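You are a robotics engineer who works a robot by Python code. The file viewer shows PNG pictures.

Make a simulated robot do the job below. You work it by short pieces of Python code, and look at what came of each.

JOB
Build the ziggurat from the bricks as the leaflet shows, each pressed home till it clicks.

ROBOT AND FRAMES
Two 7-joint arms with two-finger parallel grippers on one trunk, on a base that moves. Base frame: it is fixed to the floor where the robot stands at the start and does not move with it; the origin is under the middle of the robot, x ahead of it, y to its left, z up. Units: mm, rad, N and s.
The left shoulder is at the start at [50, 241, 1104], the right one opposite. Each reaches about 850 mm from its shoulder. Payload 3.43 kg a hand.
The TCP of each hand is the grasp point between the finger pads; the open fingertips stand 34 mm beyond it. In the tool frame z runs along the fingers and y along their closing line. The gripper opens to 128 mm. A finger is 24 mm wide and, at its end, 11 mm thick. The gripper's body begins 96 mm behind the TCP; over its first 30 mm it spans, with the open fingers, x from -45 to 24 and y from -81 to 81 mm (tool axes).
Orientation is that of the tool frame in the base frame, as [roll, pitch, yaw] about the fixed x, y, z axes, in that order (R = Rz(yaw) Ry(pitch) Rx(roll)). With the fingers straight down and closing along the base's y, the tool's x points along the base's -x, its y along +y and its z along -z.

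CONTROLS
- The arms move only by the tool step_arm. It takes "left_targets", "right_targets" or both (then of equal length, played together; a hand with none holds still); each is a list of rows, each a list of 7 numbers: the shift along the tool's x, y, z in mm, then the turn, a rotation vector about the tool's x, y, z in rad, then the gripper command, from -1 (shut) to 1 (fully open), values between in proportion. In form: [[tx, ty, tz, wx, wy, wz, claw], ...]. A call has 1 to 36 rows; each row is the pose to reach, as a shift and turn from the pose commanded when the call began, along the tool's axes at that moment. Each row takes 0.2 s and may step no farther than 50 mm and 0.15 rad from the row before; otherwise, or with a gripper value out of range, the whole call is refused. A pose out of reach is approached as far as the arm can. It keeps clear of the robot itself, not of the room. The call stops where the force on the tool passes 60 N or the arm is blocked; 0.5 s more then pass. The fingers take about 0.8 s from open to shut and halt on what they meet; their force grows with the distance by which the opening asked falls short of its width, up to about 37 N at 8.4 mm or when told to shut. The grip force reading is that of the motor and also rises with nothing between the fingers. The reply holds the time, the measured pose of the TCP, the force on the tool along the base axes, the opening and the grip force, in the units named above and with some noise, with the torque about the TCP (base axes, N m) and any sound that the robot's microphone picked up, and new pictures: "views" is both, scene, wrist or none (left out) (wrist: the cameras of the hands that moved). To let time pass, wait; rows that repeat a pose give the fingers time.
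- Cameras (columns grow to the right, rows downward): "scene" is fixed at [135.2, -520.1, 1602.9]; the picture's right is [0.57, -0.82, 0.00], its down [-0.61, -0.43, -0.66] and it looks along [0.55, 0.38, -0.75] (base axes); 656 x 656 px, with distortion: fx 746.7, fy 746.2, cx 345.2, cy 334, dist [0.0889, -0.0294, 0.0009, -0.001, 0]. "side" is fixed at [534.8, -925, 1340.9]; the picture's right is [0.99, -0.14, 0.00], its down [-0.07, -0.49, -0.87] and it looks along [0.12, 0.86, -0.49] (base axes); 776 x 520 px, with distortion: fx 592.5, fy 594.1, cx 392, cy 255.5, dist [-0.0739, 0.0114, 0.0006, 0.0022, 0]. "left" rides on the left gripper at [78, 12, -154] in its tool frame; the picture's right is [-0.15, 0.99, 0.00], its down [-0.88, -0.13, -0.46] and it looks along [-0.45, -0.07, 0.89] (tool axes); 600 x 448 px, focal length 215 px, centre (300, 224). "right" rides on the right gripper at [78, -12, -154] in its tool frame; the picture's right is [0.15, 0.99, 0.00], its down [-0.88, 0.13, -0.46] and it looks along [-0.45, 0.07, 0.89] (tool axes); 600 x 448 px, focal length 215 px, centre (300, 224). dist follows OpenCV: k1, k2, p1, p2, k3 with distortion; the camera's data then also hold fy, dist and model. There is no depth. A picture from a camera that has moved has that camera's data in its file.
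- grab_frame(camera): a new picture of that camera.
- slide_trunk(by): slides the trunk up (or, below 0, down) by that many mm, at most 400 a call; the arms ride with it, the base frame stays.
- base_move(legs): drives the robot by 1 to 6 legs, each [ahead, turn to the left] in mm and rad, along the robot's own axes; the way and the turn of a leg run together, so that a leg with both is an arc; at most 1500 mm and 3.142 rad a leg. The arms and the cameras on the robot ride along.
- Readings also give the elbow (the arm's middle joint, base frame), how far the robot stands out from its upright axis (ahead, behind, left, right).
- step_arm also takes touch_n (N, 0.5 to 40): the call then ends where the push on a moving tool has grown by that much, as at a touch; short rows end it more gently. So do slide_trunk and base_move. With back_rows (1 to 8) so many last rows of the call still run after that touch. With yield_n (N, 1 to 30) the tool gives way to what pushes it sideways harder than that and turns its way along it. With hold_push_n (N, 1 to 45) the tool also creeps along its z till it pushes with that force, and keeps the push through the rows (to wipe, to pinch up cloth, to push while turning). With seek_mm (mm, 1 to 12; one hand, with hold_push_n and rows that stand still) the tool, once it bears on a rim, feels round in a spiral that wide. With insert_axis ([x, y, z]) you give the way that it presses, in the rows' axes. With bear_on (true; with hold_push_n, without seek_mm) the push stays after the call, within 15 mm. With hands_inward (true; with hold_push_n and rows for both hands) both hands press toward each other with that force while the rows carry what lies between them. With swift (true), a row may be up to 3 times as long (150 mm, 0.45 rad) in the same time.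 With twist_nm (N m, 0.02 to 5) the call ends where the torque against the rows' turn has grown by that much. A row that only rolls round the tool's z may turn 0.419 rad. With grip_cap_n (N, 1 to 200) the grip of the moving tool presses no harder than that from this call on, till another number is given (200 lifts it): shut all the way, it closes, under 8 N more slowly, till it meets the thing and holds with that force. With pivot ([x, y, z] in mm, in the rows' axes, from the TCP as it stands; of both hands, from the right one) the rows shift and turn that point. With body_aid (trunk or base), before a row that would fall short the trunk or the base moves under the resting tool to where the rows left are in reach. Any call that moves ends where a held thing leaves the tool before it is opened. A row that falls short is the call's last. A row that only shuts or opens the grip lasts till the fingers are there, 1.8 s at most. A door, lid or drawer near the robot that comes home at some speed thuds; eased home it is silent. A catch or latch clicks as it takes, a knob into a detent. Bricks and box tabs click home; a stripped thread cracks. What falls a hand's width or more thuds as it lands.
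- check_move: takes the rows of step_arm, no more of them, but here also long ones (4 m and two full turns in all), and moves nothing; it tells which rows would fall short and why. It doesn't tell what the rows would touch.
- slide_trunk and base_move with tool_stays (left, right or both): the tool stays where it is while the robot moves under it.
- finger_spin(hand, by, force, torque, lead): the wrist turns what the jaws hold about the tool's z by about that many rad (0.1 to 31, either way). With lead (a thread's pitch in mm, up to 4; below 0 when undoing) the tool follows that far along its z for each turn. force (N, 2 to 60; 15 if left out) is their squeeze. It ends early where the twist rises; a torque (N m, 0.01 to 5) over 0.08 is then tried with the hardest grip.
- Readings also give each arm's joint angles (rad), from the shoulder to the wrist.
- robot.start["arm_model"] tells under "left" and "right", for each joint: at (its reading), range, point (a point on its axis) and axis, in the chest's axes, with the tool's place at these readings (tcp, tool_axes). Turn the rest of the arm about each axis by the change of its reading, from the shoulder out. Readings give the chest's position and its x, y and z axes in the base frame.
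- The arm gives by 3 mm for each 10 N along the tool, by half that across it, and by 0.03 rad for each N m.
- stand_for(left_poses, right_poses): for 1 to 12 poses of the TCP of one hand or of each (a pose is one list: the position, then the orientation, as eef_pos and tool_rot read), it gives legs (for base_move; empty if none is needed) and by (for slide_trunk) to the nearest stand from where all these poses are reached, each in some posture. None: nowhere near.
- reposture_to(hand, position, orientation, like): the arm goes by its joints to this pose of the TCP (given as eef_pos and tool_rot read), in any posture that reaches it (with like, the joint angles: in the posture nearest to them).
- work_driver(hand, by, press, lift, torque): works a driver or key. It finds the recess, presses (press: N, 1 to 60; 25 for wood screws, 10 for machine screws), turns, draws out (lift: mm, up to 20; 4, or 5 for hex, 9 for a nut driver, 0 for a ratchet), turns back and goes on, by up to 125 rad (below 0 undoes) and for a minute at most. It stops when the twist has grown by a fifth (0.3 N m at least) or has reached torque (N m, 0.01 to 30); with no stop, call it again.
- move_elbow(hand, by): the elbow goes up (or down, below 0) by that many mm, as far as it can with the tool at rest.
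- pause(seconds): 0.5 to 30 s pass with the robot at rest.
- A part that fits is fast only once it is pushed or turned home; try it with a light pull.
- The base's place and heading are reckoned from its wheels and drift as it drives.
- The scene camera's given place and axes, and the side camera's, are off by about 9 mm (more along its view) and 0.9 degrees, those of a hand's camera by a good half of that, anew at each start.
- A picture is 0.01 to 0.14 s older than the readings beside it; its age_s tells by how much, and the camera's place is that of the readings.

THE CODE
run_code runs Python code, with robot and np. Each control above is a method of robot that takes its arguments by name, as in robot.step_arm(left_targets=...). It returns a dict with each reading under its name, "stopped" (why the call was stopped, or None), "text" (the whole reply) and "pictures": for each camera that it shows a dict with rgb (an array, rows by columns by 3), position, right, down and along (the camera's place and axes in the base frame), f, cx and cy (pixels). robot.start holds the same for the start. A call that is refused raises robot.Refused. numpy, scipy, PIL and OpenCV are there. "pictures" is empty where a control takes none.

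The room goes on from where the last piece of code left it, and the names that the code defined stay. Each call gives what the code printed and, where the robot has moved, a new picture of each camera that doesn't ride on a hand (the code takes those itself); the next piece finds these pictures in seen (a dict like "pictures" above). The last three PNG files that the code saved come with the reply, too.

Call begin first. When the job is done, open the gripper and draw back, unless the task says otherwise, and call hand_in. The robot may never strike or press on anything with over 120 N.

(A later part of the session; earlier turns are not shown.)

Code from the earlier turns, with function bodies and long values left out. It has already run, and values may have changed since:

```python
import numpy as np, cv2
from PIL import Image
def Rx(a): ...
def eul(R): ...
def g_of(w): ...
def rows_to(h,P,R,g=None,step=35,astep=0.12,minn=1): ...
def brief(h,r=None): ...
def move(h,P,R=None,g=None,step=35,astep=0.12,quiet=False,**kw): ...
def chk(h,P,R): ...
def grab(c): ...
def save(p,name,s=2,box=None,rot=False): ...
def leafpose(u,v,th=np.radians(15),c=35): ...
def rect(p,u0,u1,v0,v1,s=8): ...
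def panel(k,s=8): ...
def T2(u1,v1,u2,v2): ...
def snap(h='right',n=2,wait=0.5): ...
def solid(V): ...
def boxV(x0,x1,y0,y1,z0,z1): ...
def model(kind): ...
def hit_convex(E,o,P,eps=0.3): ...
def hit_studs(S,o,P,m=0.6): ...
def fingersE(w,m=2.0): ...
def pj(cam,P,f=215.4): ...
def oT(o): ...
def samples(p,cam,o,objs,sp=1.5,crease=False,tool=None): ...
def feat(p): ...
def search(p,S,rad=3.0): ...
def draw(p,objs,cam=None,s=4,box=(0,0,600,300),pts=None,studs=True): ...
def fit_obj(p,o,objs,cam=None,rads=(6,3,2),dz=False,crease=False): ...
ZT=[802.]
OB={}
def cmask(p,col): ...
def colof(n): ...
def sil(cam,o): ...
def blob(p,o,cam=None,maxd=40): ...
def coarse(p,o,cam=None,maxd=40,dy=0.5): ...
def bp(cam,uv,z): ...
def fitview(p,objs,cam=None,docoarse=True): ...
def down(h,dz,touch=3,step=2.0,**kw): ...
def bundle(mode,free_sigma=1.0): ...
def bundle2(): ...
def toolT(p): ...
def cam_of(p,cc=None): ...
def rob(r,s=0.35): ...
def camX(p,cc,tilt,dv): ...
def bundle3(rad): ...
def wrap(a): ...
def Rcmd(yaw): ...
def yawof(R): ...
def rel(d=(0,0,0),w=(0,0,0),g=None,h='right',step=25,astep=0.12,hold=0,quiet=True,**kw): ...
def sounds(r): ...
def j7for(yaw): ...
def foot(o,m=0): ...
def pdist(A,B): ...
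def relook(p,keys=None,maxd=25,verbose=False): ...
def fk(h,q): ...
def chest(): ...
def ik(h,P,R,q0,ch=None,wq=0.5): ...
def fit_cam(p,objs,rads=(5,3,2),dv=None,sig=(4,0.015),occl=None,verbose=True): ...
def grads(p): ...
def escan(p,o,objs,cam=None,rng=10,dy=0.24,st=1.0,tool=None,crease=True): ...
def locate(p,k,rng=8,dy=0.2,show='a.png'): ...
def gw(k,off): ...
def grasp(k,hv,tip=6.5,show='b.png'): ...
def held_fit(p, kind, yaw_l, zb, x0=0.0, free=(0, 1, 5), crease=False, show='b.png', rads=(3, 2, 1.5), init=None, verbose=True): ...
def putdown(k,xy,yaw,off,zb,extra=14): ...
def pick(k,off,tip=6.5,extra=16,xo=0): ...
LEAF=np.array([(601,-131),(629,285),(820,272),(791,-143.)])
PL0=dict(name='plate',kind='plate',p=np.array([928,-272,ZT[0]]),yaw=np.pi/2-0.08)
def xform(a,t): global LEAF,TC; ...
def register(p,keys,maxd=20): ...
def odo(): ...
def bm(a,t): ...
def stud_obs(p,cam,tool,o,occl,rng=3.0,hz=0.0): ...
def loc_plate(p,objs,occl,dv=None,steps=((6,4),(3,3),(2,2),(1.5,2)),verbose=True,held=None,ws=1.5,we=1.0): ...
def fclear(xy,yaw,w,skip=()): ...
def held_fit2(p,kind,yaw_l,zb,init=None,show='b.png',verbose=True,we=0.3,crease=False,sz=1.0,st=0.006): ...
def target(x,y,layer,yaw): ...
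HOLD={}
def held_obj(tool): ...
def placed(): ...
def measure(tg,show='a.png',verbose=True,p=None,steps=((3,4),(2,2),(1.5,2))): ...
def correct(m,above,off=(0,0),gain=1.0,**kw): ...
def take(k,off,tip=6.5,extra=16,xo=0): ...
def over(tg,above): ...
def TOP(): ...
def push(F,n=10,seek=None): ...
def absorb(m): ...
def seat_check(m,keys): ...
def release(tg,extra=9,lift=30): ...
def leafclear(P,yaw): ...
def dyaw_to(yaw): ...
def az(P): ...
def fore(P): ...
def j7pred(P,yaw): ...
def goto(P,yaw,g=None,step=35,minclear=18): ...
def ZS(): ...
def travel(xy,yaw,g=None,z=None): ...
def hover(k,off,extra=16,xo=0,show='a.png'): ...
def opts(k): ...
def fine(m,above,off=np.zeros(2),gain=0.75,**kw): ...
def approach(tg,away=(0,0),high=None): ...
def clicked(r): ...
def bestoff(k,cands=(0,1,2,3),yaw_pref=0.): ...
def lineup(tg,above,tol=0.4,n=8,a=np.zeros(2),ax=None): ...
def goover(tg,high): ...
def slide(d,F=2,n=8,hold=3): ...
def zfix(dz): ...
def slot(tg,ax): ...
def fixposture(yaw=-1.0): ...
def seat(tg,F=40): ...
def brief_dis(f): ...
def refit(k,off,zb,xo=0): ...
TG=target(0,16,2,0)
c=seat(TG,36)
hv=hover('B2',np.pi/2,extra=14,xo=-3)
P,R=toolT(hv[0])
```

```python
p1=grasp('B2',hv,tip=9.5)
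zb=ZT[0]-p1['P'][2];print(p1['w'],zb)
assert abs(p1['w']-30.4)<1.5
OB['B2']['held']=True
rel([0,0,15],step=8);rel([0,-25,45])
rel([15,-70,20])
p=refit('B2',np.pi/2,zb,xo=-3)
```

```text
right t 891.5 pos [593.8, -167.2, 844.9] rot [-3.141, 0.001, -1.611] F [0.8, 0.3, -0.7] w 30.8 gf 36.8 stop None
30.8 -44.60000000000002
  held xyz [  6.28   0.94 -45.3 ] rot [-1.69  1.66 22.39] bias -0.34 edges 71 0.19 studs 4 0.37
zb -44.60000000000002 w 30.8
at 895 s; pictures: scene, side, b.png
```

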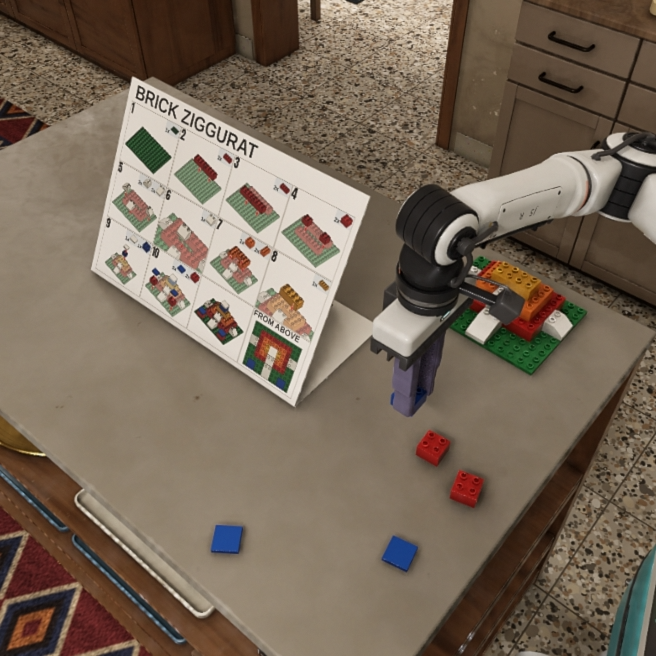

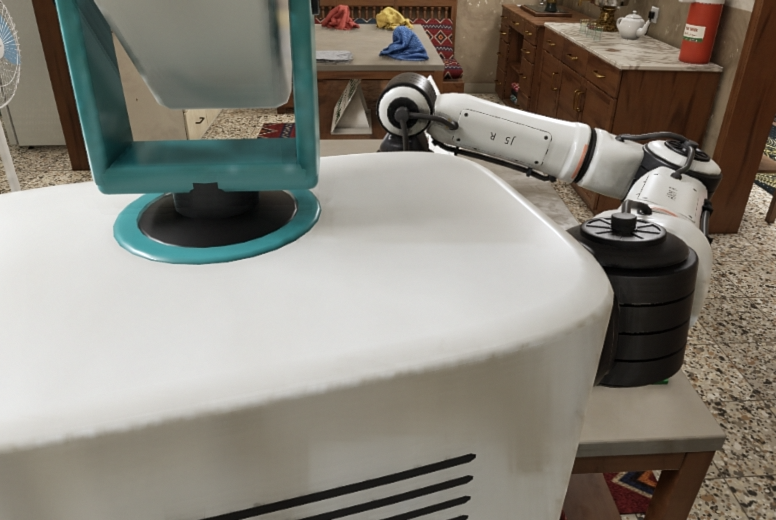

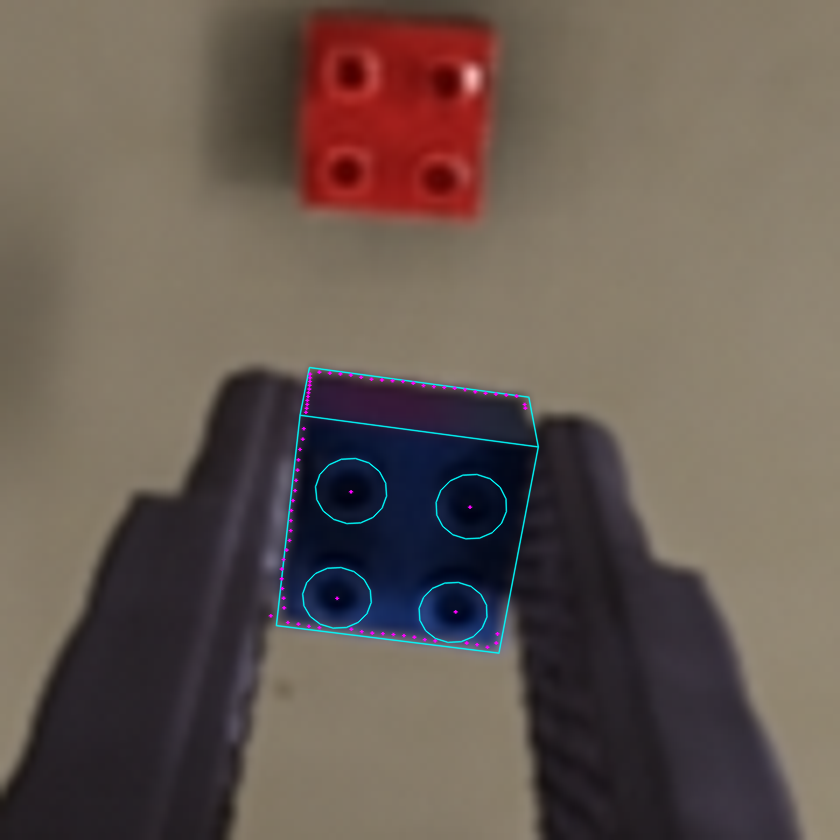

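```python
HOLD.clear()
p=putdown('B2',(715,-305),0.0,0,zb)
take('B2',0,tip=9,xo=0);print(HOLD)
```

```text
put clear 65.9 69.9
right t 902.5 pos [714.0, -307.4, 845.3] rot [3.139, 0.002, -3.136] F [-0.3, 0.5, -0.3] w 30.5 gf 37.0 stop stopped in row 10 (right hand): the force on the tool changed by as much as was asked; the commanded pose now lies on the row's line, as far along as the tool got
B2 at [ 721.92 -305.1 ] yaw 0.031 moved 8.2 score 0.22 inl 0.99 bias -0.35
B2 at [ 721.31 -306.53] yaw 0.031 moved 1.6 score 0.22 inl 1.0 bias -0.27
B2 at [ 720.24 -306.44] yaw 0.034 moved 1.1 score 0.22 inl 0.98 bias -0.32
  finger clearance 76.1
right t 913.3 pos [719.3, -307.4, 842.0] rot [-3.14, -0.004, -3.12] F [-0.1, -0.2, 0.5] w 30.3 gf 37.3 stop None
  held xyz [  2.73   0.71 -41.4 ] rot [ 0.14 -4.04 12.94] bias -0.11 edges 69 0.28 studs 4 0.62
  zb -41.6 w 30.3
{'k': 'B2', 'kind': 'b2', 'yl': 0, 'off': 0, 'zb': np.float64(-41.60000000000002), 'w': 32, 'x': array([  2.73,   0.71, -41.4 ,   0.  ,  -0.  ,   0.01])}
at 916 s; pictures: scene, side, a.png, b.png
```

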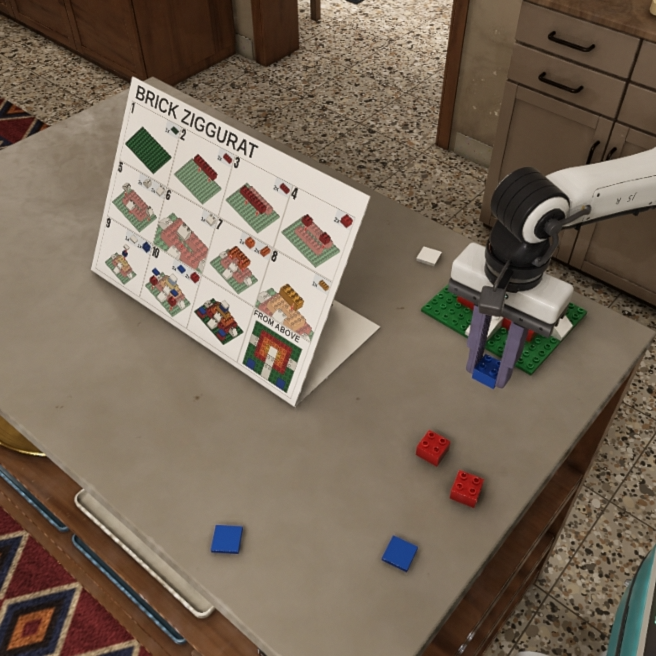

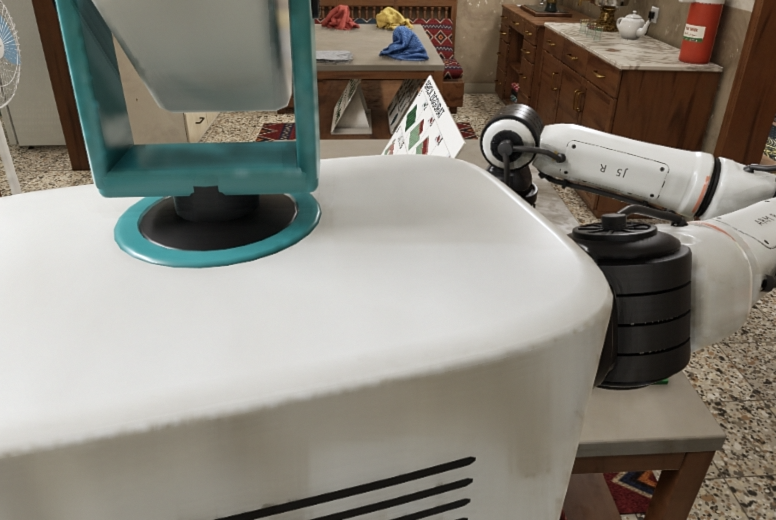

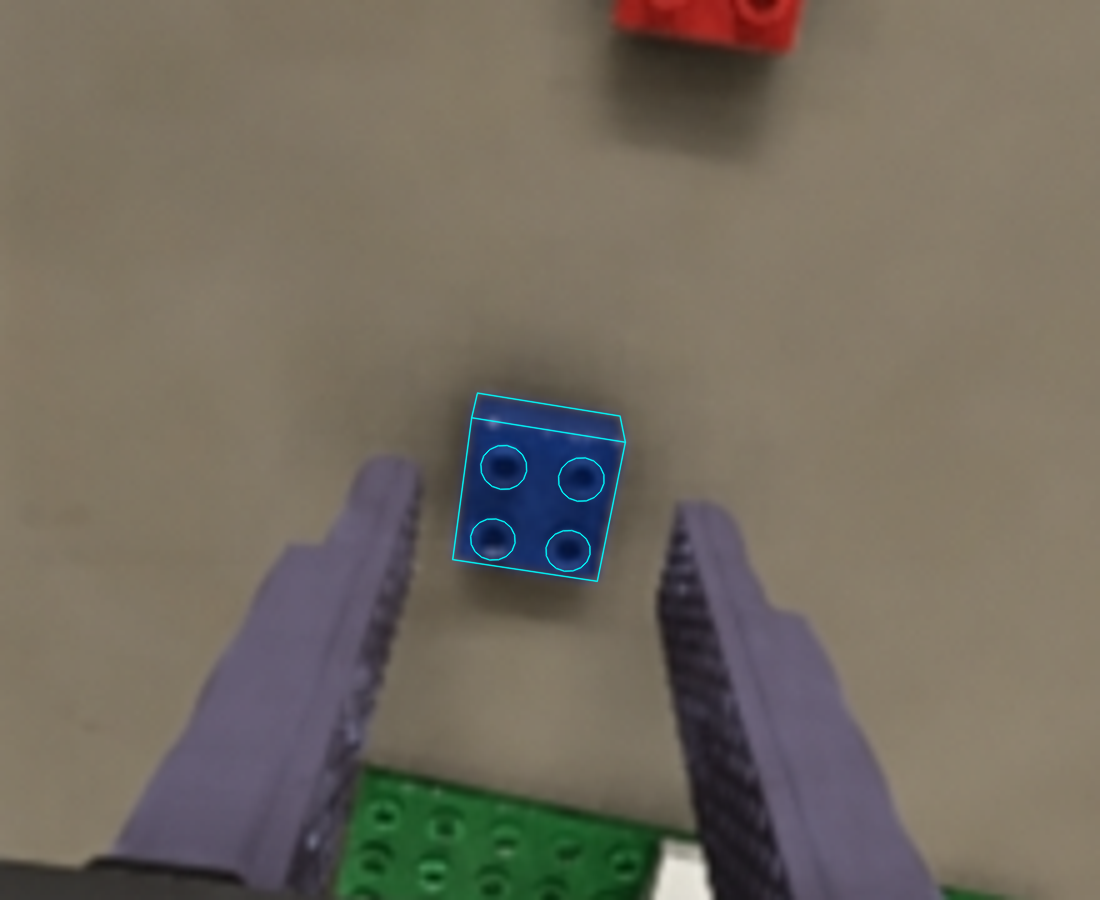

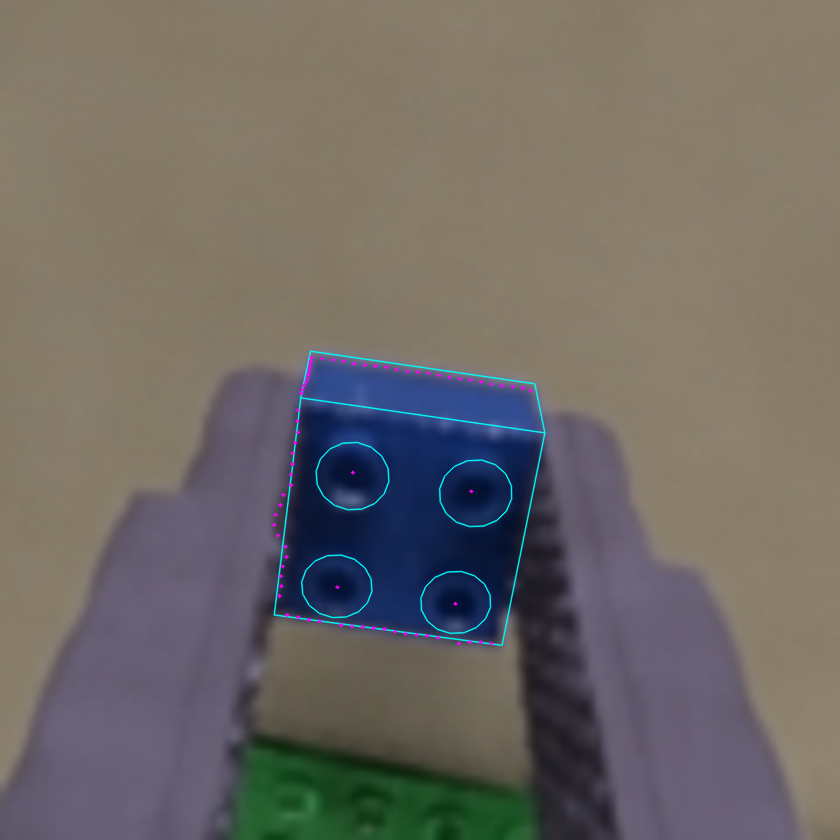

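```python
TG=target(0,16,3,0)
m=approach(TG);m=measure(TG)
```

```text
err [ -3.42  -1.09 -24.28] rot [-7.55  1.95 -2.94] | dv [1.05 0.53 0.41] [4.86 3.45 2.81] studs 50 0.09 F [0.07, 0.15, -0.04]
  err [  0.59   0.08 -15.42] rot [-2.74 -2.47 -3.05] | dv [ 0.11 -0.94  1.43] [ 5.7   2.49 -0.15] studs 47 0.08 F [-0.2, -0.03, 0.07]
  err [ 0.94  2.01 -7.24] rot [-1.53 -3.7  -2.23] | dv [-0.38 -0.42  0.85] [ 4.48  3.72 -0.96] studs 48 0.07 F [-0.19, 0.02, -0.03]
  err [ 0.68 -0.11 -6.12] rot [-1.97 -2.45 -3.07] | dv [-0.48 -0.03  0.03] [ 4.93  2.47 -0.13] studs 47 0.06 F [-0.14, 0.09, 0.36]
  err [-0.24 -0.67 -5.05] rot [-2.05 -3.83 -2.47] | dv [ 0.4  -0.56  0.76] [ 5.01  3.85 -0.73] studs 47 0.06 F [0.13, 0.07, -0.17]
  err [-0.19 -0.66 -6.07] rot [-1.99 -3.72 -2.21] | dv [-0.05 -0.27 -0.12] [ 4.95  3.74 -0.99] studs 47 0.08 F [-0.11, 0.2, 0.22]
  err [-0.15 -0.68 -6.08] rot [-1.87 -3.41 -2.52] | dv [-0.11 -0.25 -0.1 ] [ 4.82  3.43 -0.68] studs 46 0.08 F [0.02, -0.11, -0.02]
  err [-0.15  0.82 -5.77] rot [-1.76 -4.95 -2.11] | dv [0.07 0.06 0.19] [ 6.71  4.84 -1.09] studs 48 0.07 F [0.21, -0.2, -0.24]
  err [-0.03  0.85 -5.72] rot [-3.43 -4.58 -2.61] | dv [ 0.02 -0.14  0.14] [ 6.38  4.6  -0.59] studs 48 0.09 F [0.08, 0.04, 0.12]
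at 929 s; pictures: scene, side, a.png
```

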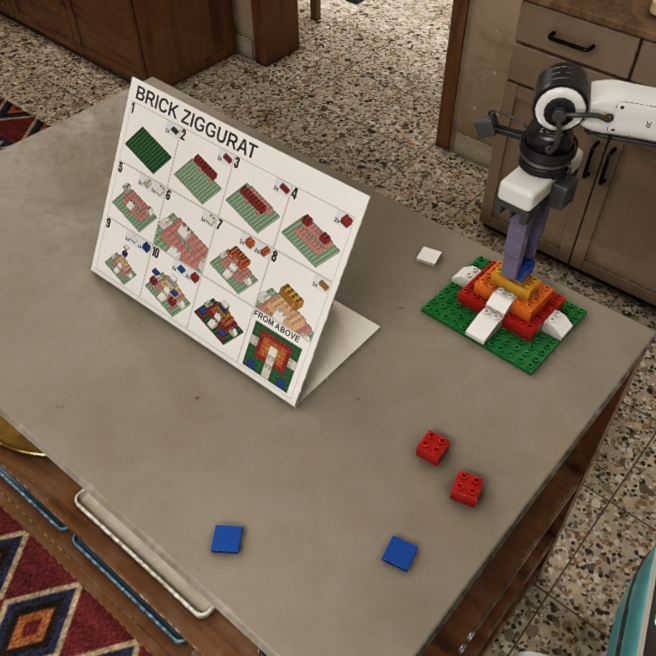

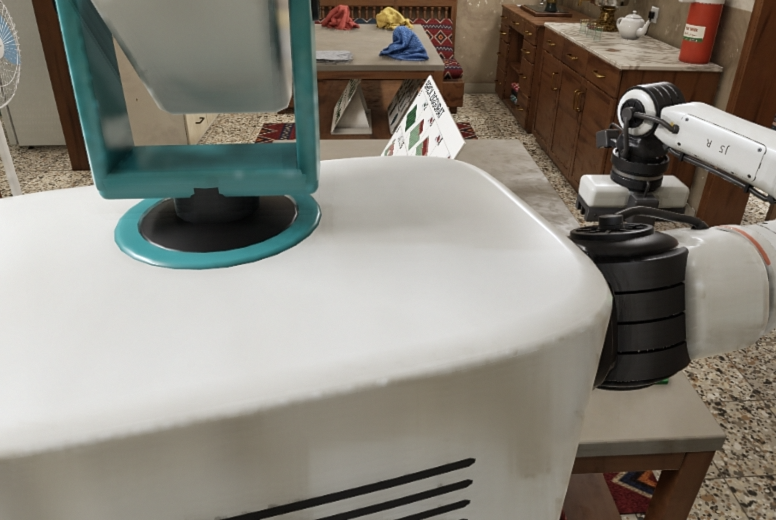

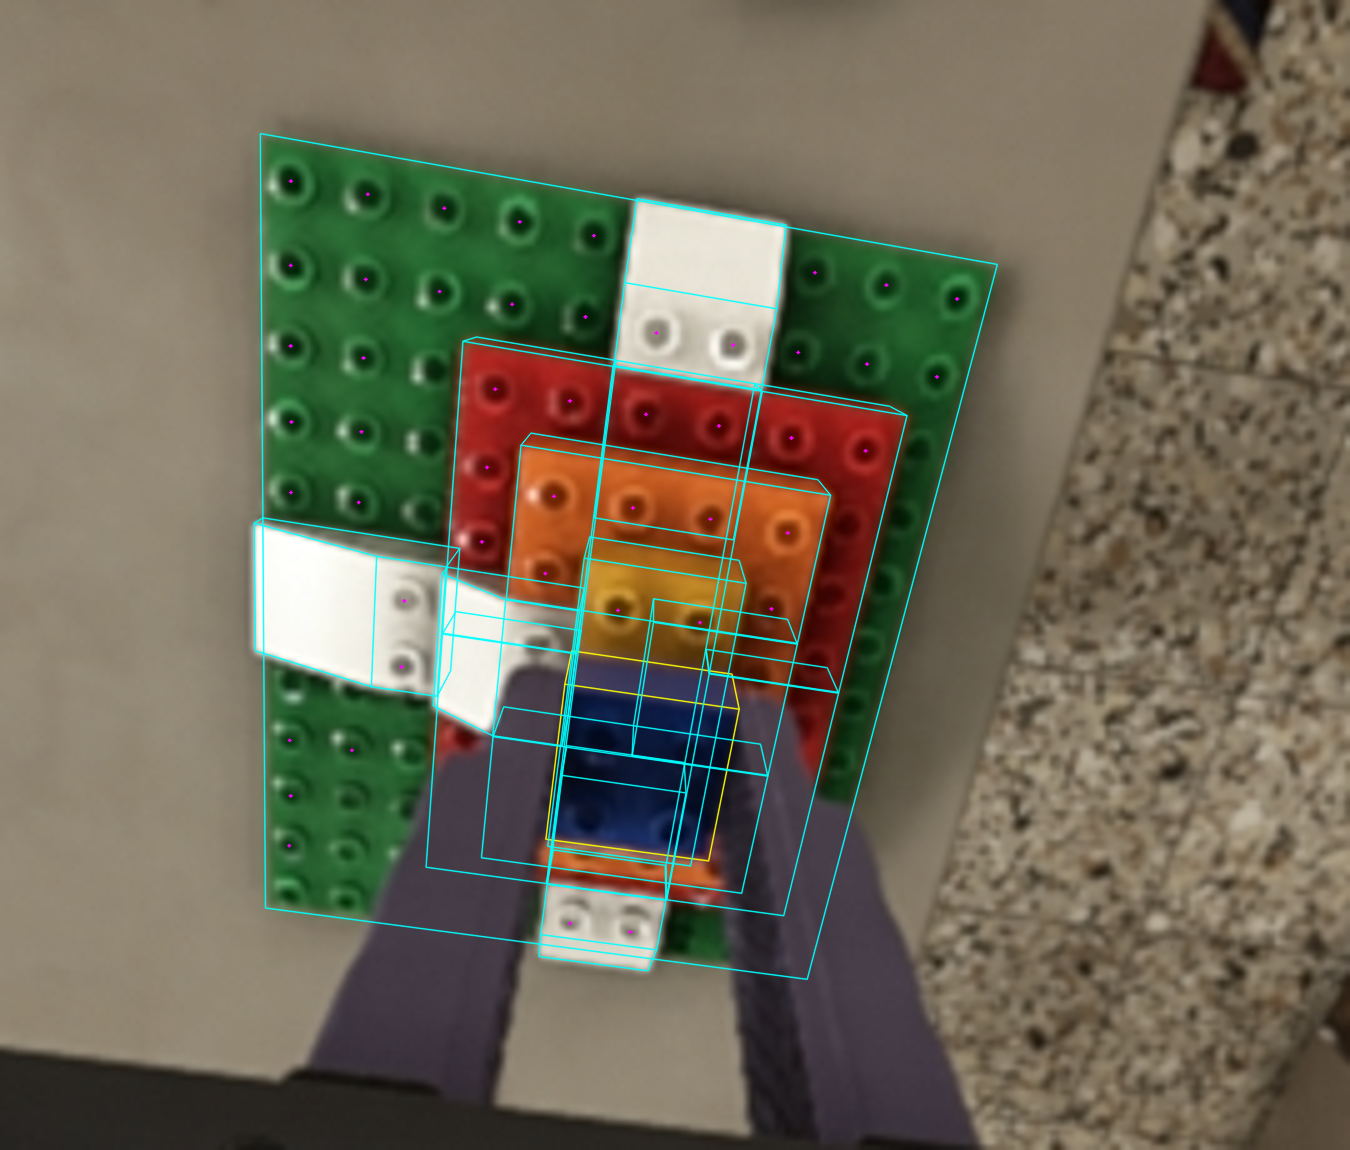

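```python
c=seat(TG,28);print(c)
if c: m=release(TG)
```

```text
right t 930.4 pos [909.3, -245.0, 907.6] rot [3.14, -0.004, 1.506] F [0.7, 0.0, 5.9] w 30.3 gf 36.9 stop None
  err [-0.19  0.37 -1.55] rot [-3.54 -1.42 -2.14] | dv [0.96 0.23 0.26] [ 4.5   1.57 -1.05] studs 47 0.07 F [0.25, -0.75, 5.99]
right t 933.5 pos [910.2, -244.6, 904.0] rot [-3.141, -0.007, 1.505] F [1.7, -1.9, 27.1] w 30.3 gf 37.1 stop None
  >> heard: click
  err [-0.22  0.32  1.67] rot [-6.43 -1.59 -1.72] | dv [ 0.09 -0.24  0.66] [ 4.25 -0.24 -0.48] studs 46 0.05 F [1.82, -2.22, 28.05]
True
right t 935.9 pos [910.2, -244.5, 904.0] rot [3.141, -0.005, 1.505] F [0.3, -0.3, 1.9] w 30.3 gf 37.0 stop None
  seat B2 studs 4 shift [-0.02  0.12] max 0.5 as height -0.24
  plate dv [ 1.58 -0.39 -0.94] [7.01 5.01 3.41]
at 939 s; pictures: scene, side, a.png
```

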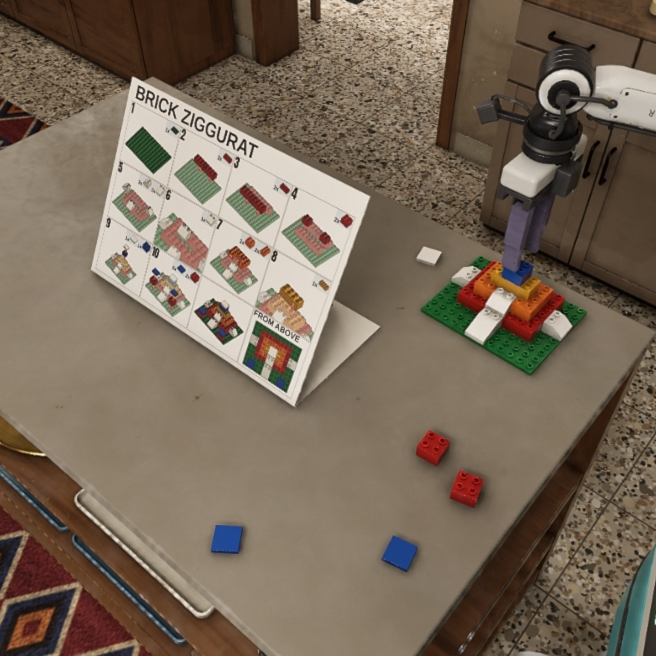

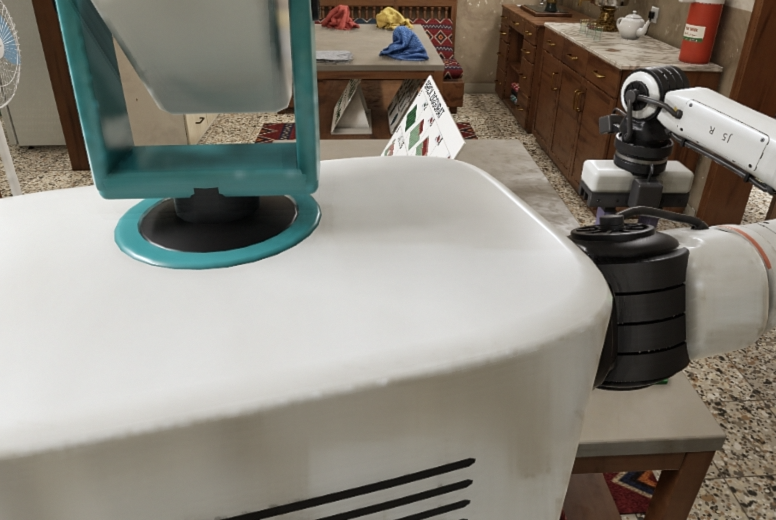

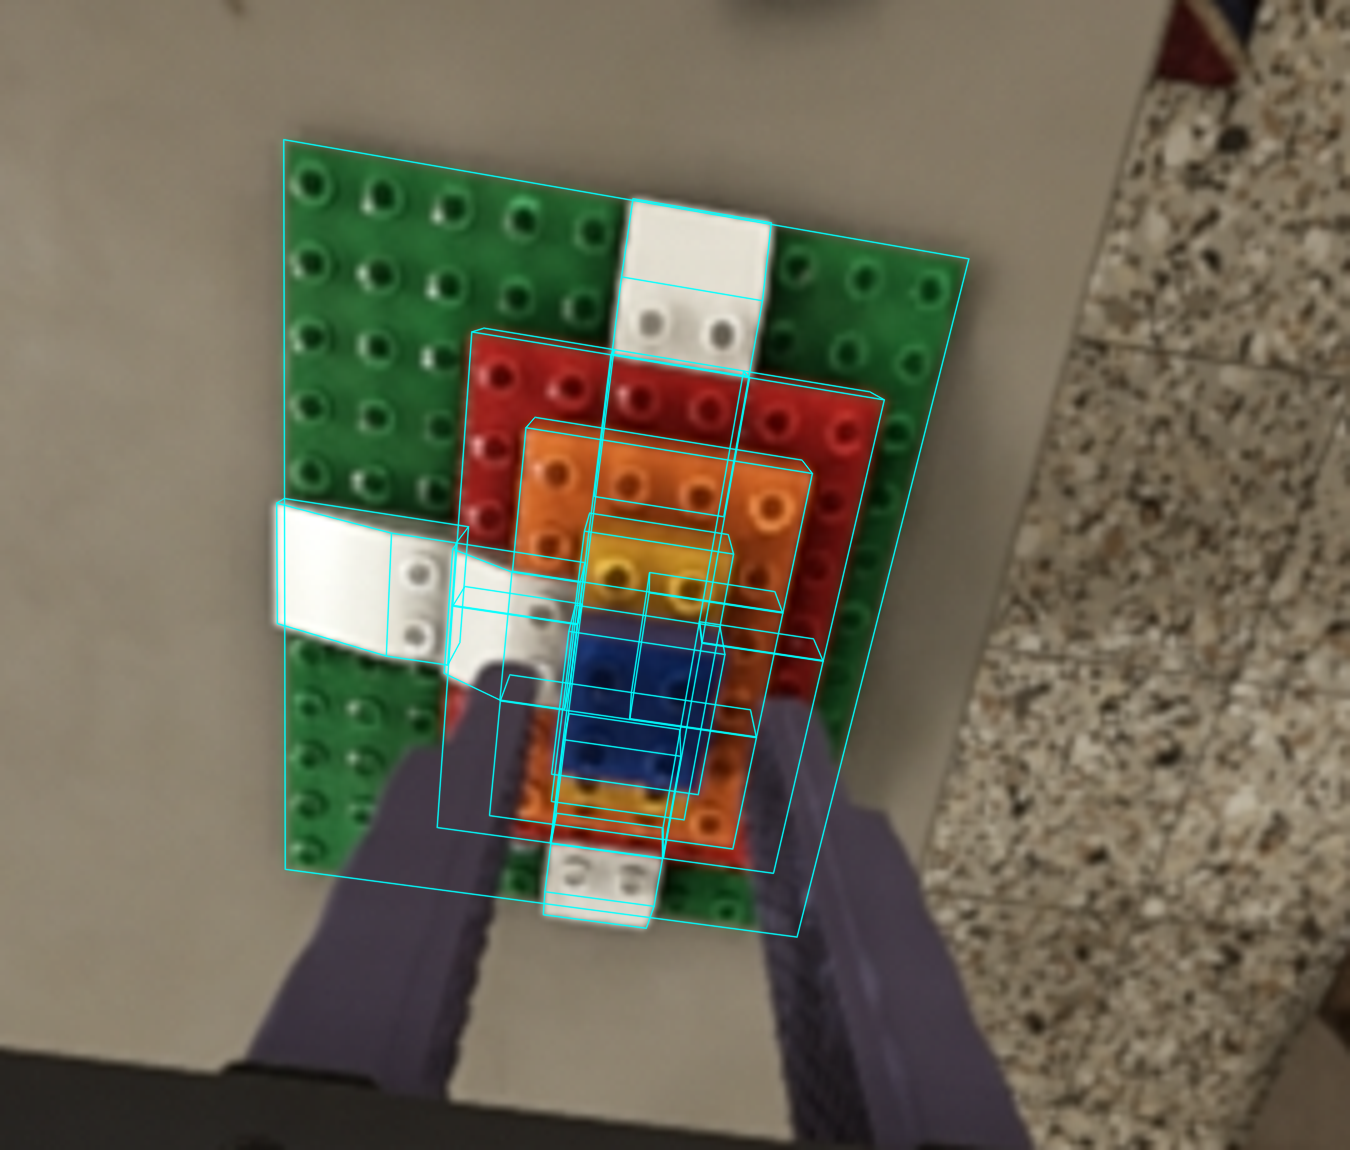

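```python
print(ZS(),OB['Tw']);opts('Tw');opts('Tba');opts('Tbb');opts('R2a');opts('R2c')
brief_dis(held_fit2);brief_dis(release);brief_dis(measure);brief_dis(approach);brief_dis(seat_check)
```

```text
99 leaf 182.0 230.0 j7 -0.98 reach 554
Tba off 1 yaw 2.16 fing 99 leaf 154.0 207.0 j7 -2.55 reach 554
Tba off 2 yaw -2.56 fing 99 leaf 169.0 227.0 j7 2.16 reach 554
Tba off 3 yaw -0.99 fing 99 leaf 154.0 207.0 j7 0.59 reach 554
Tbb off 0 yaw 0.18 fing 79.7 leaf 195.0 227.0 j7 0.0 reach 353
Tbb off 1 yaw 1.75 fing 55.7 leaf 202.0 230.0 j7 -1.57 reach 353
Tbb off 2 yaw -2.96 fing 79.7 leaf 181.0 211.0 j7 -3.14 reach 353
Tbb off 3 yaw -1.39 fing 55.7 leaf 197.0 227.0 j7 1.57 reach 353
R2a off 0 yaw 0.06 fing 8.8 leaf 105.0 121.0 j7 -0.24 reach 324
R2a off 1 yaw 1.63 fing 33.8 leaf 125.0 138.0 j7 -1.81 reach 324
R2a off 2 yaw -3.09 fing 8.8 leaf 105.0 118.0 j7 2.91 reach 324
R2a off 3 yaw -1.51 fing 33.8 leaf 76.0 115.0 j7 1.34 reach 324
R2c off 0 yaw 0.23 fing 9.7 leaf 172.0 191.0 j7 -0.15 reach 272
R2c off 1 yaw 1.8 fing 29.3 leaf 190.0 206.0 j7 -1.72 reach 272
R2c off 2 yaw -2.92 fing 9.7 leaf 169.0 185.0 j7 2.99 reach 272
R2c off 3 yaw -1.34 fing 29.3 leaf 151.0 186.0 j7 1.42 reach 272
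## held_fit2 (p, kind, yaw_l, zb, init=None, show='b.png', verbose=True, we=0.3, crease=False, sz=1.0, st=0.006)
RD HE 't' binary_subscr @ RD HE 'R' binary_subscr @ TUPLE2 =>cam np zeros + NULL|self 3 CALL RD TUPLE2 =>tool
init pop_jump_if_no np array + NULL|self 0 0.5 zb 0 0 0.01 LIST6 CALL init copy + NULL|self CALL =>x
kind yaw_l TUPLE2 <code object <lambda> at 0x7fccf70817d0, file "<string>", line 13> =>mk
dict + NULL p, p 'w' binary_subscr 5.0 + ('w',) CALL =>pp dict + NULL p, p 'w' binary_subscr 7.0 + ('w',) CALL =>p2
((3, 3), (2, 2), (1.5, 2)) =>rad =>rng
mk x CALL =>o samples + NULL pp cam o LIST0 1.5 crease, tool ('sp', 'crease', 'tool') CALL =>S search + NULL p S rad CALL =>M
stud_obs + NULL p2 cam tool o LIST0 rng CALL =>T
T pop_jump_if_no dict + NULL np zeros + NULL|self (0, 3) CALL np zeros + NULL|self (0, 2) CALL ('PL', 'uv') CALL =>T
M T cam mk TUPLE4 <code object parts at 0x7fccf7090200, file "<string>", line 19> =>parts
parts rad st sz we zb TUPLE6 <code object f at 0x7fccf7090940, file "<string>", line 22> =>f
least_squares + NULL f np r_ x 0 TUPLE2 binary_subscr LIST0 (1, 1, 1, 0.02, 0.02, 0.02, 1) ('x_scale',) CALL =>r r x None 6 binary_slice =>x
parts r x CALL =>a =>b
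verbose pop_jump_if_fa print + NULL '  held xyz' x None 3 binary_slice 'rot' x 3 None binary_slice 1000 * 'bias' round + NULL r x -1 binary_subscr 2 CALL 'edges' len + NULL a CALL round + NULL np median + NULL|self np abs + NULL|self a CALL CALL 2 CALL 'studs' len + NULL b CALL len + NULL b CALL pop_jump_if_fa np abs + NULL|self b CALL max + NULL|self CALL round + NULL|self 2 CALL '' CALL
show pop_jump_if_fa Image fromarray + NULL|self draw + NULL p mk x CALL LIST1 cam 7 (240, 140, 360, 260) np vstack + NULL|self M 'uv' binary_subscr T 'uv' binary_subscr LIST2 CALL ('cam', 's', 'box', 'pts') CALL CALL save + NULL|self show CALL
x return_value
## release (tg, extra=9, lift=30)
HOLD 'k' binary_subscr =>k push + NULL 2 8 CALL
rel + NULL g_of + NULL HOLD 'w' binary_subscr extra + CALL 4 ('g', 'hold') CALL
OB k binary_subscr =>o, o update + NULL|self tg 0 binary_subscr copy + NULL|self CALL tg 1 binary_subscr True False ('p', 'yaw', 'placed', 'held') CALL HOLD clear + NULL|self CALL
rel + NULL 0 0 lift LIST3 10 ('step',) CALL
measure + NULL None None ((5, 5), (3, 3), (1.5, 2)) ('show', 'steps') CALL =>m seat_check + NULL m, k LIST1 CALL
Image fromarray + NULL|self draw + NULL m 'p' binary_subscr PL0 LIST1 placed + NULL CALL + m 'cam' binary_subscr 5 (170, 60, 440, 290) False ('cam', 's', 'box', 'studs') CALL CALL save + NULL|self 'a.png' CALL
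print + NULL '  plate dv' m 'dv' binary_subscr None 3 binary_slice m 'dv' binary_subscr 3 None binary_slice 1000 * CALL absorb + NULL m CALL m return_value
## measure (tg, show='a.png', verbose=True, p=None, steps=((3, 4), (2, 2), (1.5, 2)))
p pop_jump_if_tr snap + NULL CALL =>p
loc_plate + NULL p PL0 LIST1 placed + NULL CALL + PL0 LIST1 placed + NULL CALL + DV 0 binary_subscr steps HOLD pop_jump_if_fa held_obj None 0.1 False ('dv', 'steps', 'held', 'we', 'verbose') CALL =>dv =>cam, tool =>q
q 'ns' binary_subscr 15 bool(<) pop_jump_if_tr q 'ms' binary_subscr 0.25 bool(>) pop_jump_if_fa print + NULL 'POOR LOC' q 'ns' binary_subscr q 'ms' binary_subscr CALL Image fromarray + NULL|self draw + NULL p PL0 LIST1 placed + NULL CALL + cam 3 ('cam', 's') CALL CALL save + NULL|self 'c.png' CALL RuntimeError + NULL 'loc' CALL raise_varargs
dv DV 0 => dict + NULL p, cam tool, q dv ('p', 'cam', 'tool', 'q', 'dv') CALL =>out
PL0 LIST1 placed + NULL CALL + =>objs
HOLD pop_jump_if_fa
held_obj + NULL tool CALL =>h Rot from_matrix + NULL|self Rz + NULL tg 1 binary_subscr CALL h 'Rm' binary_subscr T @ CALL as_rotvec + NULL|self CALL =>w, tg 0 binary_subscr h 'p' binary_subscr - =>d, out update + NULL|self d, w h ('d', 'w', 'h') CALL
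dict + NULL h (255, 255, 0) ('dc',) CALL LIST1 objs + =>objs
verbose pop_jump_if_fa print + NULL '  err' d 'rot' w 1000 * '| dv' dv None 3 binary_slice dv 3 None binary_slice 1000 * 'studs' q 'ns' binary_subscr round + NULL q 'ms' binary_subscr 2 CALL 'F' ST 'r' binary_subscr get + NULL|self 'right_mean force' CALL CALL
show pop_jump_if_fa Image fromarray + NULL|self draw + NULL p, objs cam 5 (170, 60, 440, 290) False q 'SU' binary_subscr ('cam', 's', 'box', 'studs', 'pts') CALL CALL save + NULL|self show CALL
out return_value
## approach (tg, away=(0, 0), high=None)
Rz + NULL PL0 'yaw' binary_subscr CALL None 2 SLICE2 None 2 SLICE2 TUPLE2 binary_subscr np array + NULL|self away float CALL @ =>a, high pop_jump_if_tr np any + NULL|self a CALL pop_jump_if_fa 30 14 =>high
tg 1 binary_subscr HOLD 'off' binary_subscr + HOLD 'x' binary_subscr 5 binary_subscr - =>yaw, tg 0 binary_subscr 0 0 high LIST3 + Rz + NULL yaw CALL HOLD 'x' binary_subscr None 3 binary_slice @ - np r_ 2 a * 0 TUPLE2 binary_subscr + =>P
travel + NULL P None 2 binary_slice yaw max + NULL ZS + NULL CALL P 2 binary_subscr 10 + CALL ('z',) CALL
measure + NULL tg ((6, 6), (3, 3), (1.5, 2)) None ('steps', 'show') CALL =>m
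correct + NULL m, high 2 a * CALL measure + NULL tg None ('show',) CALL =>m
range + NULL 3 CALL =>i
np linalg norm + NULL|self m 'd' binary_subscr None 2 binary_slice 2 a * + CALL 1.0 bool(<) pop_jump_if_fa np abs + NULL|self m 'w' binary_subscr CALL max + NULL|self CALL 0.012 bool(<) pop_jump_if_fa
fine + NULL m, high 2 a * CALL measure + NULL tg None ('show',) CALL =>m
rel + NULL 0 0 m 'd' binary_subscr 2 binary_subscr 7 + LIST3 2.5 4 ('step', 'touch_n') CALL =>r measure + NULL tg None ('show',) CALL =>m
r 'stopped' binary_subscr pop_jump_if_fa m 'd' binary_subscr 2 binary_subscr -8 bool(<) pop_jump_if_fa RuntimeError + NULL 'touched high' CALL raise_varargs
range + NULL 5 CALL =>i
np linalg norm + NULL|self m 'd' binary_subscr None 2 binary_slice 0.3 a * + CALL 0.55 bool(<) pop_jump_if_fa np abs + NULL|self m 'w' binary_subscr CALL max + NULL|self CALL 0.012 bool(<) pop_jump_if_fa
m return_value
fine + NULL m 6 0.3 a * CALL measure + NULL tg None ('show',) CALL =>m
m return_value
## seat_check (m, keys)
m 'p' binary_subscr m 'cam' binary_subscr m 'tool' binary_subscr =>tool, cam =>p
keys =>k
OB k binary_subscr =>o stud_obs + NULL p, cam tool, o PL0 LIST1 placed + NULL CALL + 2.5 CALL =>T
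T pop_jump_if_no print + NULL '  seat' k 'no studs seen' CALL
oT + NULL o CALL =>t, R T 'PL' binary_subscr R T @ t + =>W np array + NULL|self zip + NULL T 'uv' binary_subscr W CALL u w LIST0 =>u, w bp + NULL cam, u w 2 binary_subscr CALL w - =>w =>u CALL None None SLICE2 None 2 SLICE2 TUPLE2 binary_subscr =>d
W None None SLICE2 None 2 SLICE2 TUPLE2 binary_subscr cam 0 binary_subscr None 2 binary_slice - cam 0 binary_subscr 2 binary_subscr W None None SLICE2 2 3 SLICE2 TUPLE2 binary_subscr - / =>v, d v * sum + NULL|self CALL v, v * sum + NULL|self CALL / =>h
print + NULL '  seat' k 'studs' len + NULL W CALL 'shift' d mean + NULL|self 0 CALL 'max' np abs + NULL|self d CALL max + NULL|self CALL round + NULL|self 2 CALL 'as height' round + NULL h 2 CALL CALL
return_const
=>w =>u
at 939 s; pictures: none, as the robot has not moved
```

```python
print(ZS(),OB['Tw']);opts('Tw');print(PL0)
```

```text
950.6 {'name': 'Tw', 'kind': 't', 'p': array([933.21, -90.82, 800.4 ]), 'yaw': np.float64(0.20096471969687024)}
Tw off 0 yaw 0.2 fing 22.9 leaf 108.0 109.0 j7 -1.69 reach 561
Tw off 1 yaw 1.77 fing 40.0 leaf 153.0 143.0 j7 3.02 reach 561
Tw off 2 yaw -2.94 fing 22.9 leaf 165.0 162.0 j7 1.45 reach 561
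Tw off 3 yaw -1.37 fing 40.0 leaf 151.0 141.0 j7 -0.12 reach 561
{'name': 'plate', 'kind': 'plate', 'p': array([ 892.98, -245.53,  800.9 ]), 'yaw': np.float64(-1.6292508779434411)}
at 939 s; pictures: none, as the robot has not moved
```

```python
hv=hover('Tw',0,extra=16,xo=0,show='b.png')
m=measure(None,steps=((6,6),(3,3),(1.5,2)),show=None)
print(m['dv'],m['q']['ns'],m['q']['ms'],m['tool'][0],toolT(m['p'])[0])
Image.fromarray(draw(m['p'],[PL0]+placed()+[OB['Tw']],cam=m['cam'],s=3,studs=False,pts=m['q']['SU'])).save('a.png')
```

```text
Tw at [930.6  -90.69] yaw 0.199 moved 2.6 score 0.43 inl 1.0 bias 0.28
Tw at [930.48 -89.51] yaw 0.201 moved 1.2 score 0.42 inl 0.79 bias 0.3
Tw at [929.91 -89.56] yaw 0.202 moved 0.6 score 0.42 inl 0.8 bias 0.29
  finger clearance 24.0
[-0.35  0.17  0.2   0.   -0.   -0.  ] 57 0.08318383577380928 [930.75 -89.13 869.4 ] [931.1 -89.3 869.2]
at 947 s; pictures: scene, side, b.png, a.png
```

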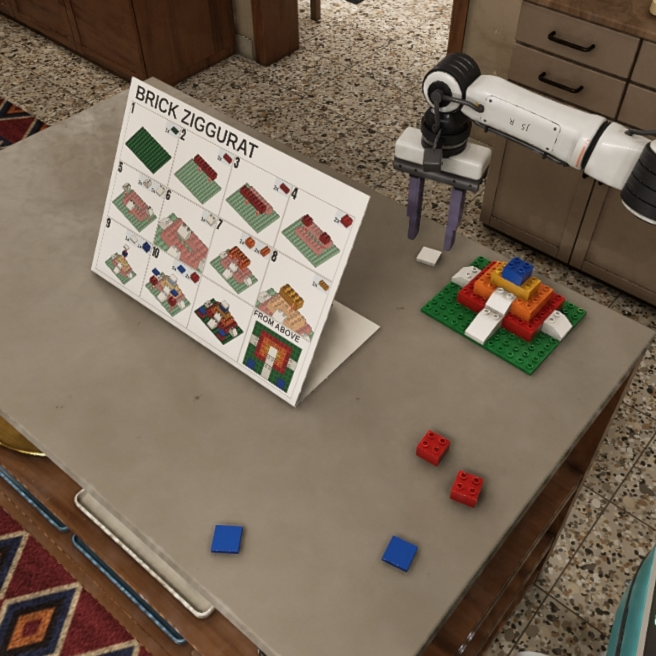

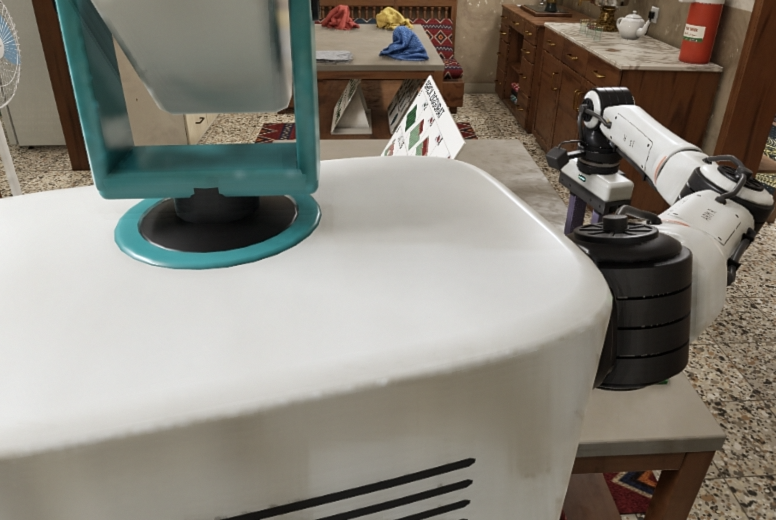

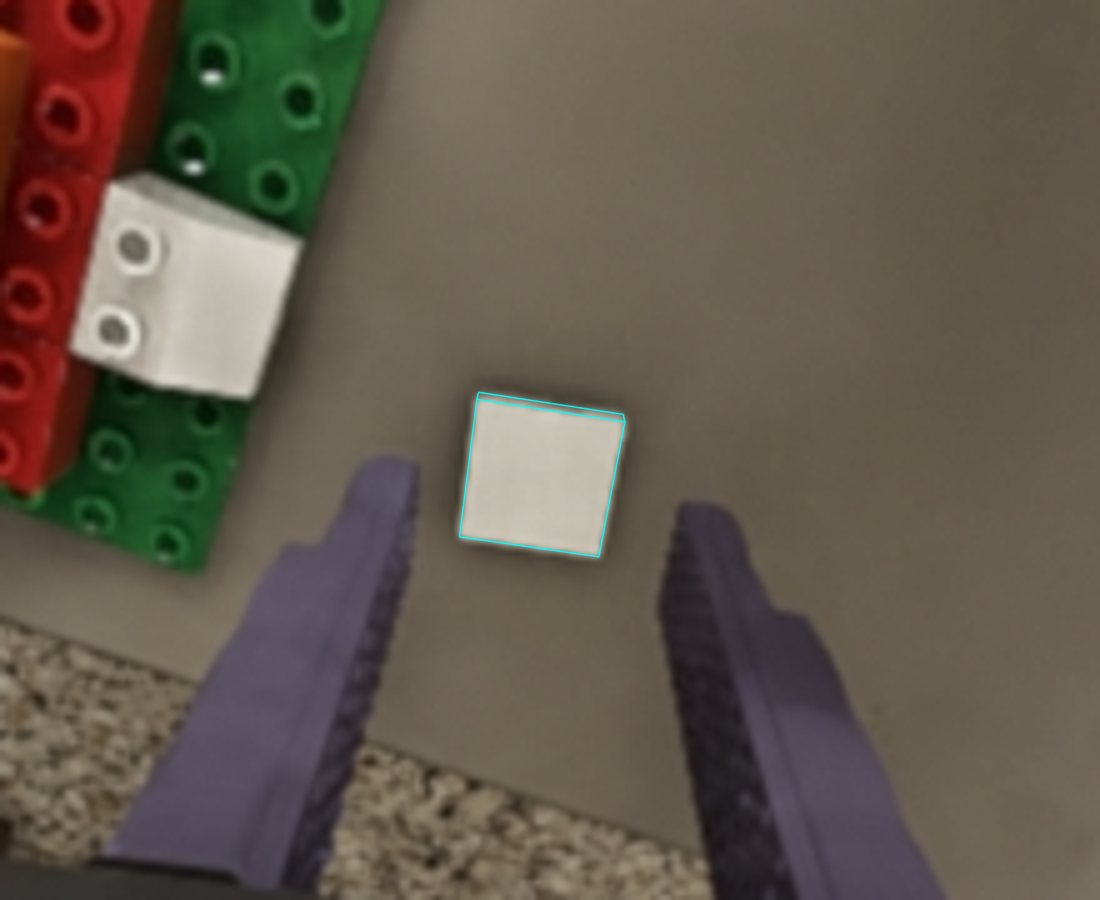

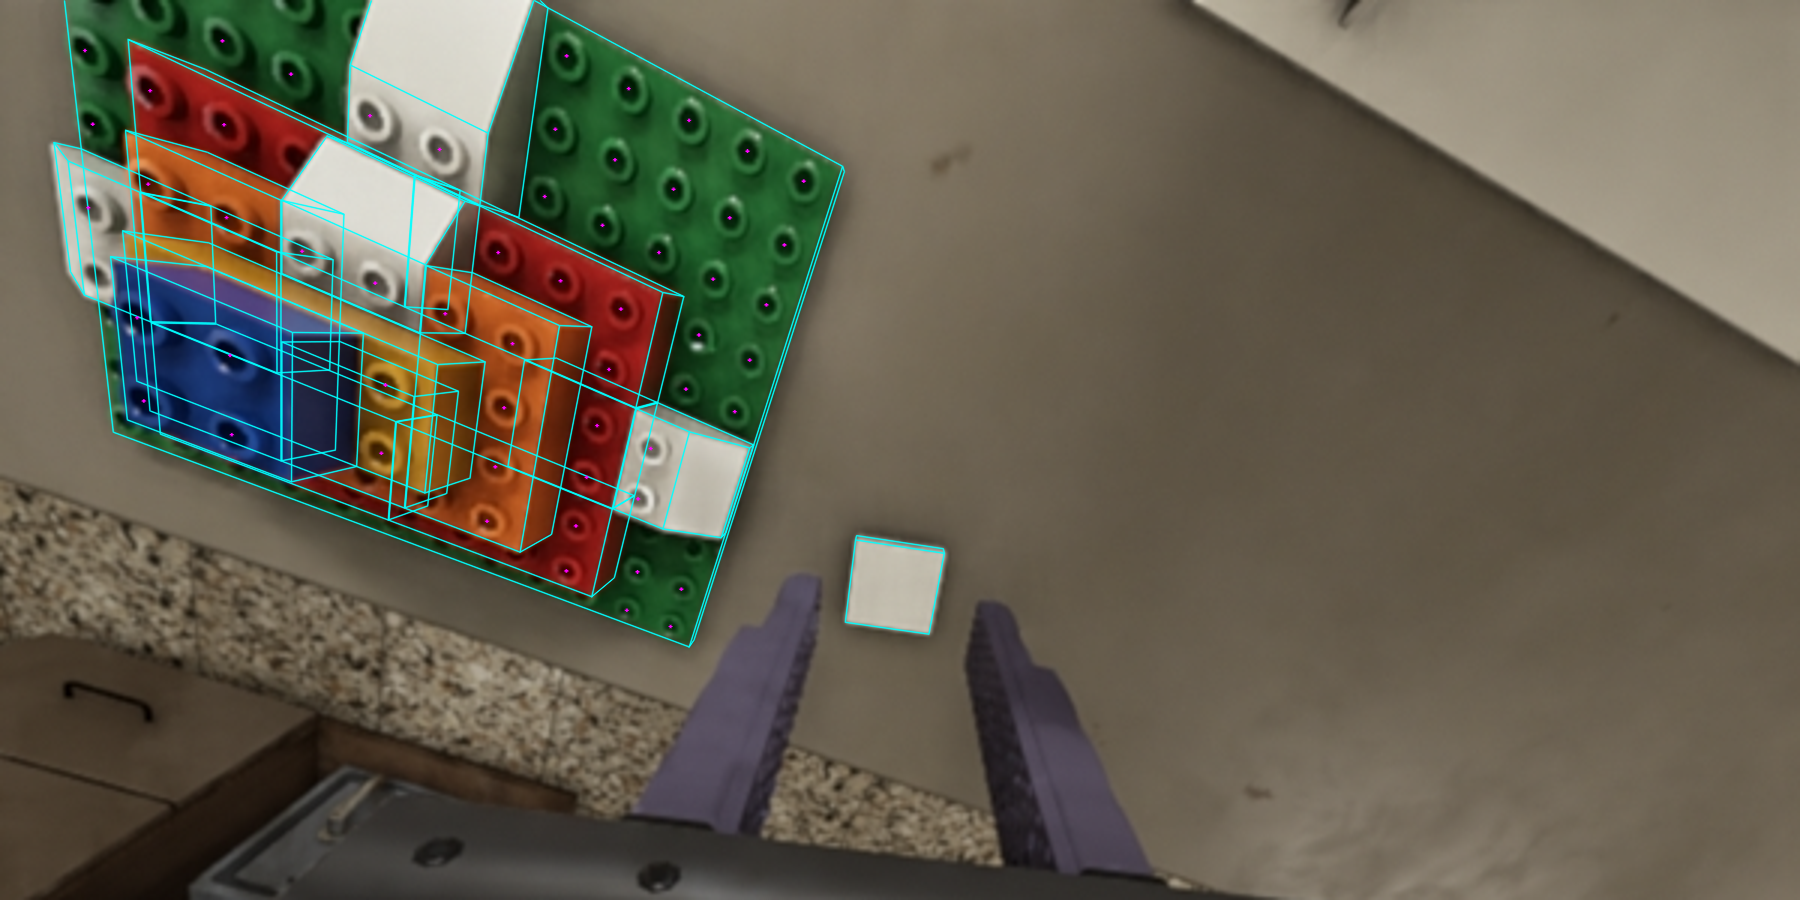

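```python
def hz(show=None):
    m=measure(None,steps=((4,4),(2,2),(1.5,2)),show=None)
    print('  vis z over table',round(m['tool'][0][2]-PL0['p'][2],2),'reading',round(toolT(m['p'])[0][2]-ZT[0],2),'studs',m['q']['ns'],round(m['q']['ms'],2),'xy',m['tool'][0][:2]);return m
p,d,dyaw=hv
rel(d+np.array([0,0,ZT[0]+34+14-p['P'][2]]),[0,0,dyaw])
m=hz();locate(m['p'],'Tw',3,0.05,show=None) if False else None
rel([0,0,-9],step=3,touch_n=5);m=hz()
r=down('right',9,2.5,0.7);m=hz()
Image.fromarray(draw(m['p'],[PL0]+placed()+[OB['Tw']],cam=m['cam'],s=5,box=(170,60,440,290),studs=False)).save('a.png')
```

```text
vis z over table 47.6 reading 47.9 studs 49 0.08 xy [930.16 -89.66]
  vis z over table 38.41 reading 37.1 studs 44 0.09 xy [930.79 -87.11]
right t 951.6 pos [932.3, -88.2, 833.0] rot [-3.141, 0.003, -2.959] F [-0.2, -0.8, 1.5] w 48.3 gf 0.1 stop stopped in row 7 (right hand): the force on the tool changed by as much as was asked; the commanded pose now lies on the row's line, as far along as the tool got
  vis z over table 33.92 reading 32.6 studs 42 0.09 xy [930.9  -86.99]
at 952 s; pictures: scene, side, a.png
```

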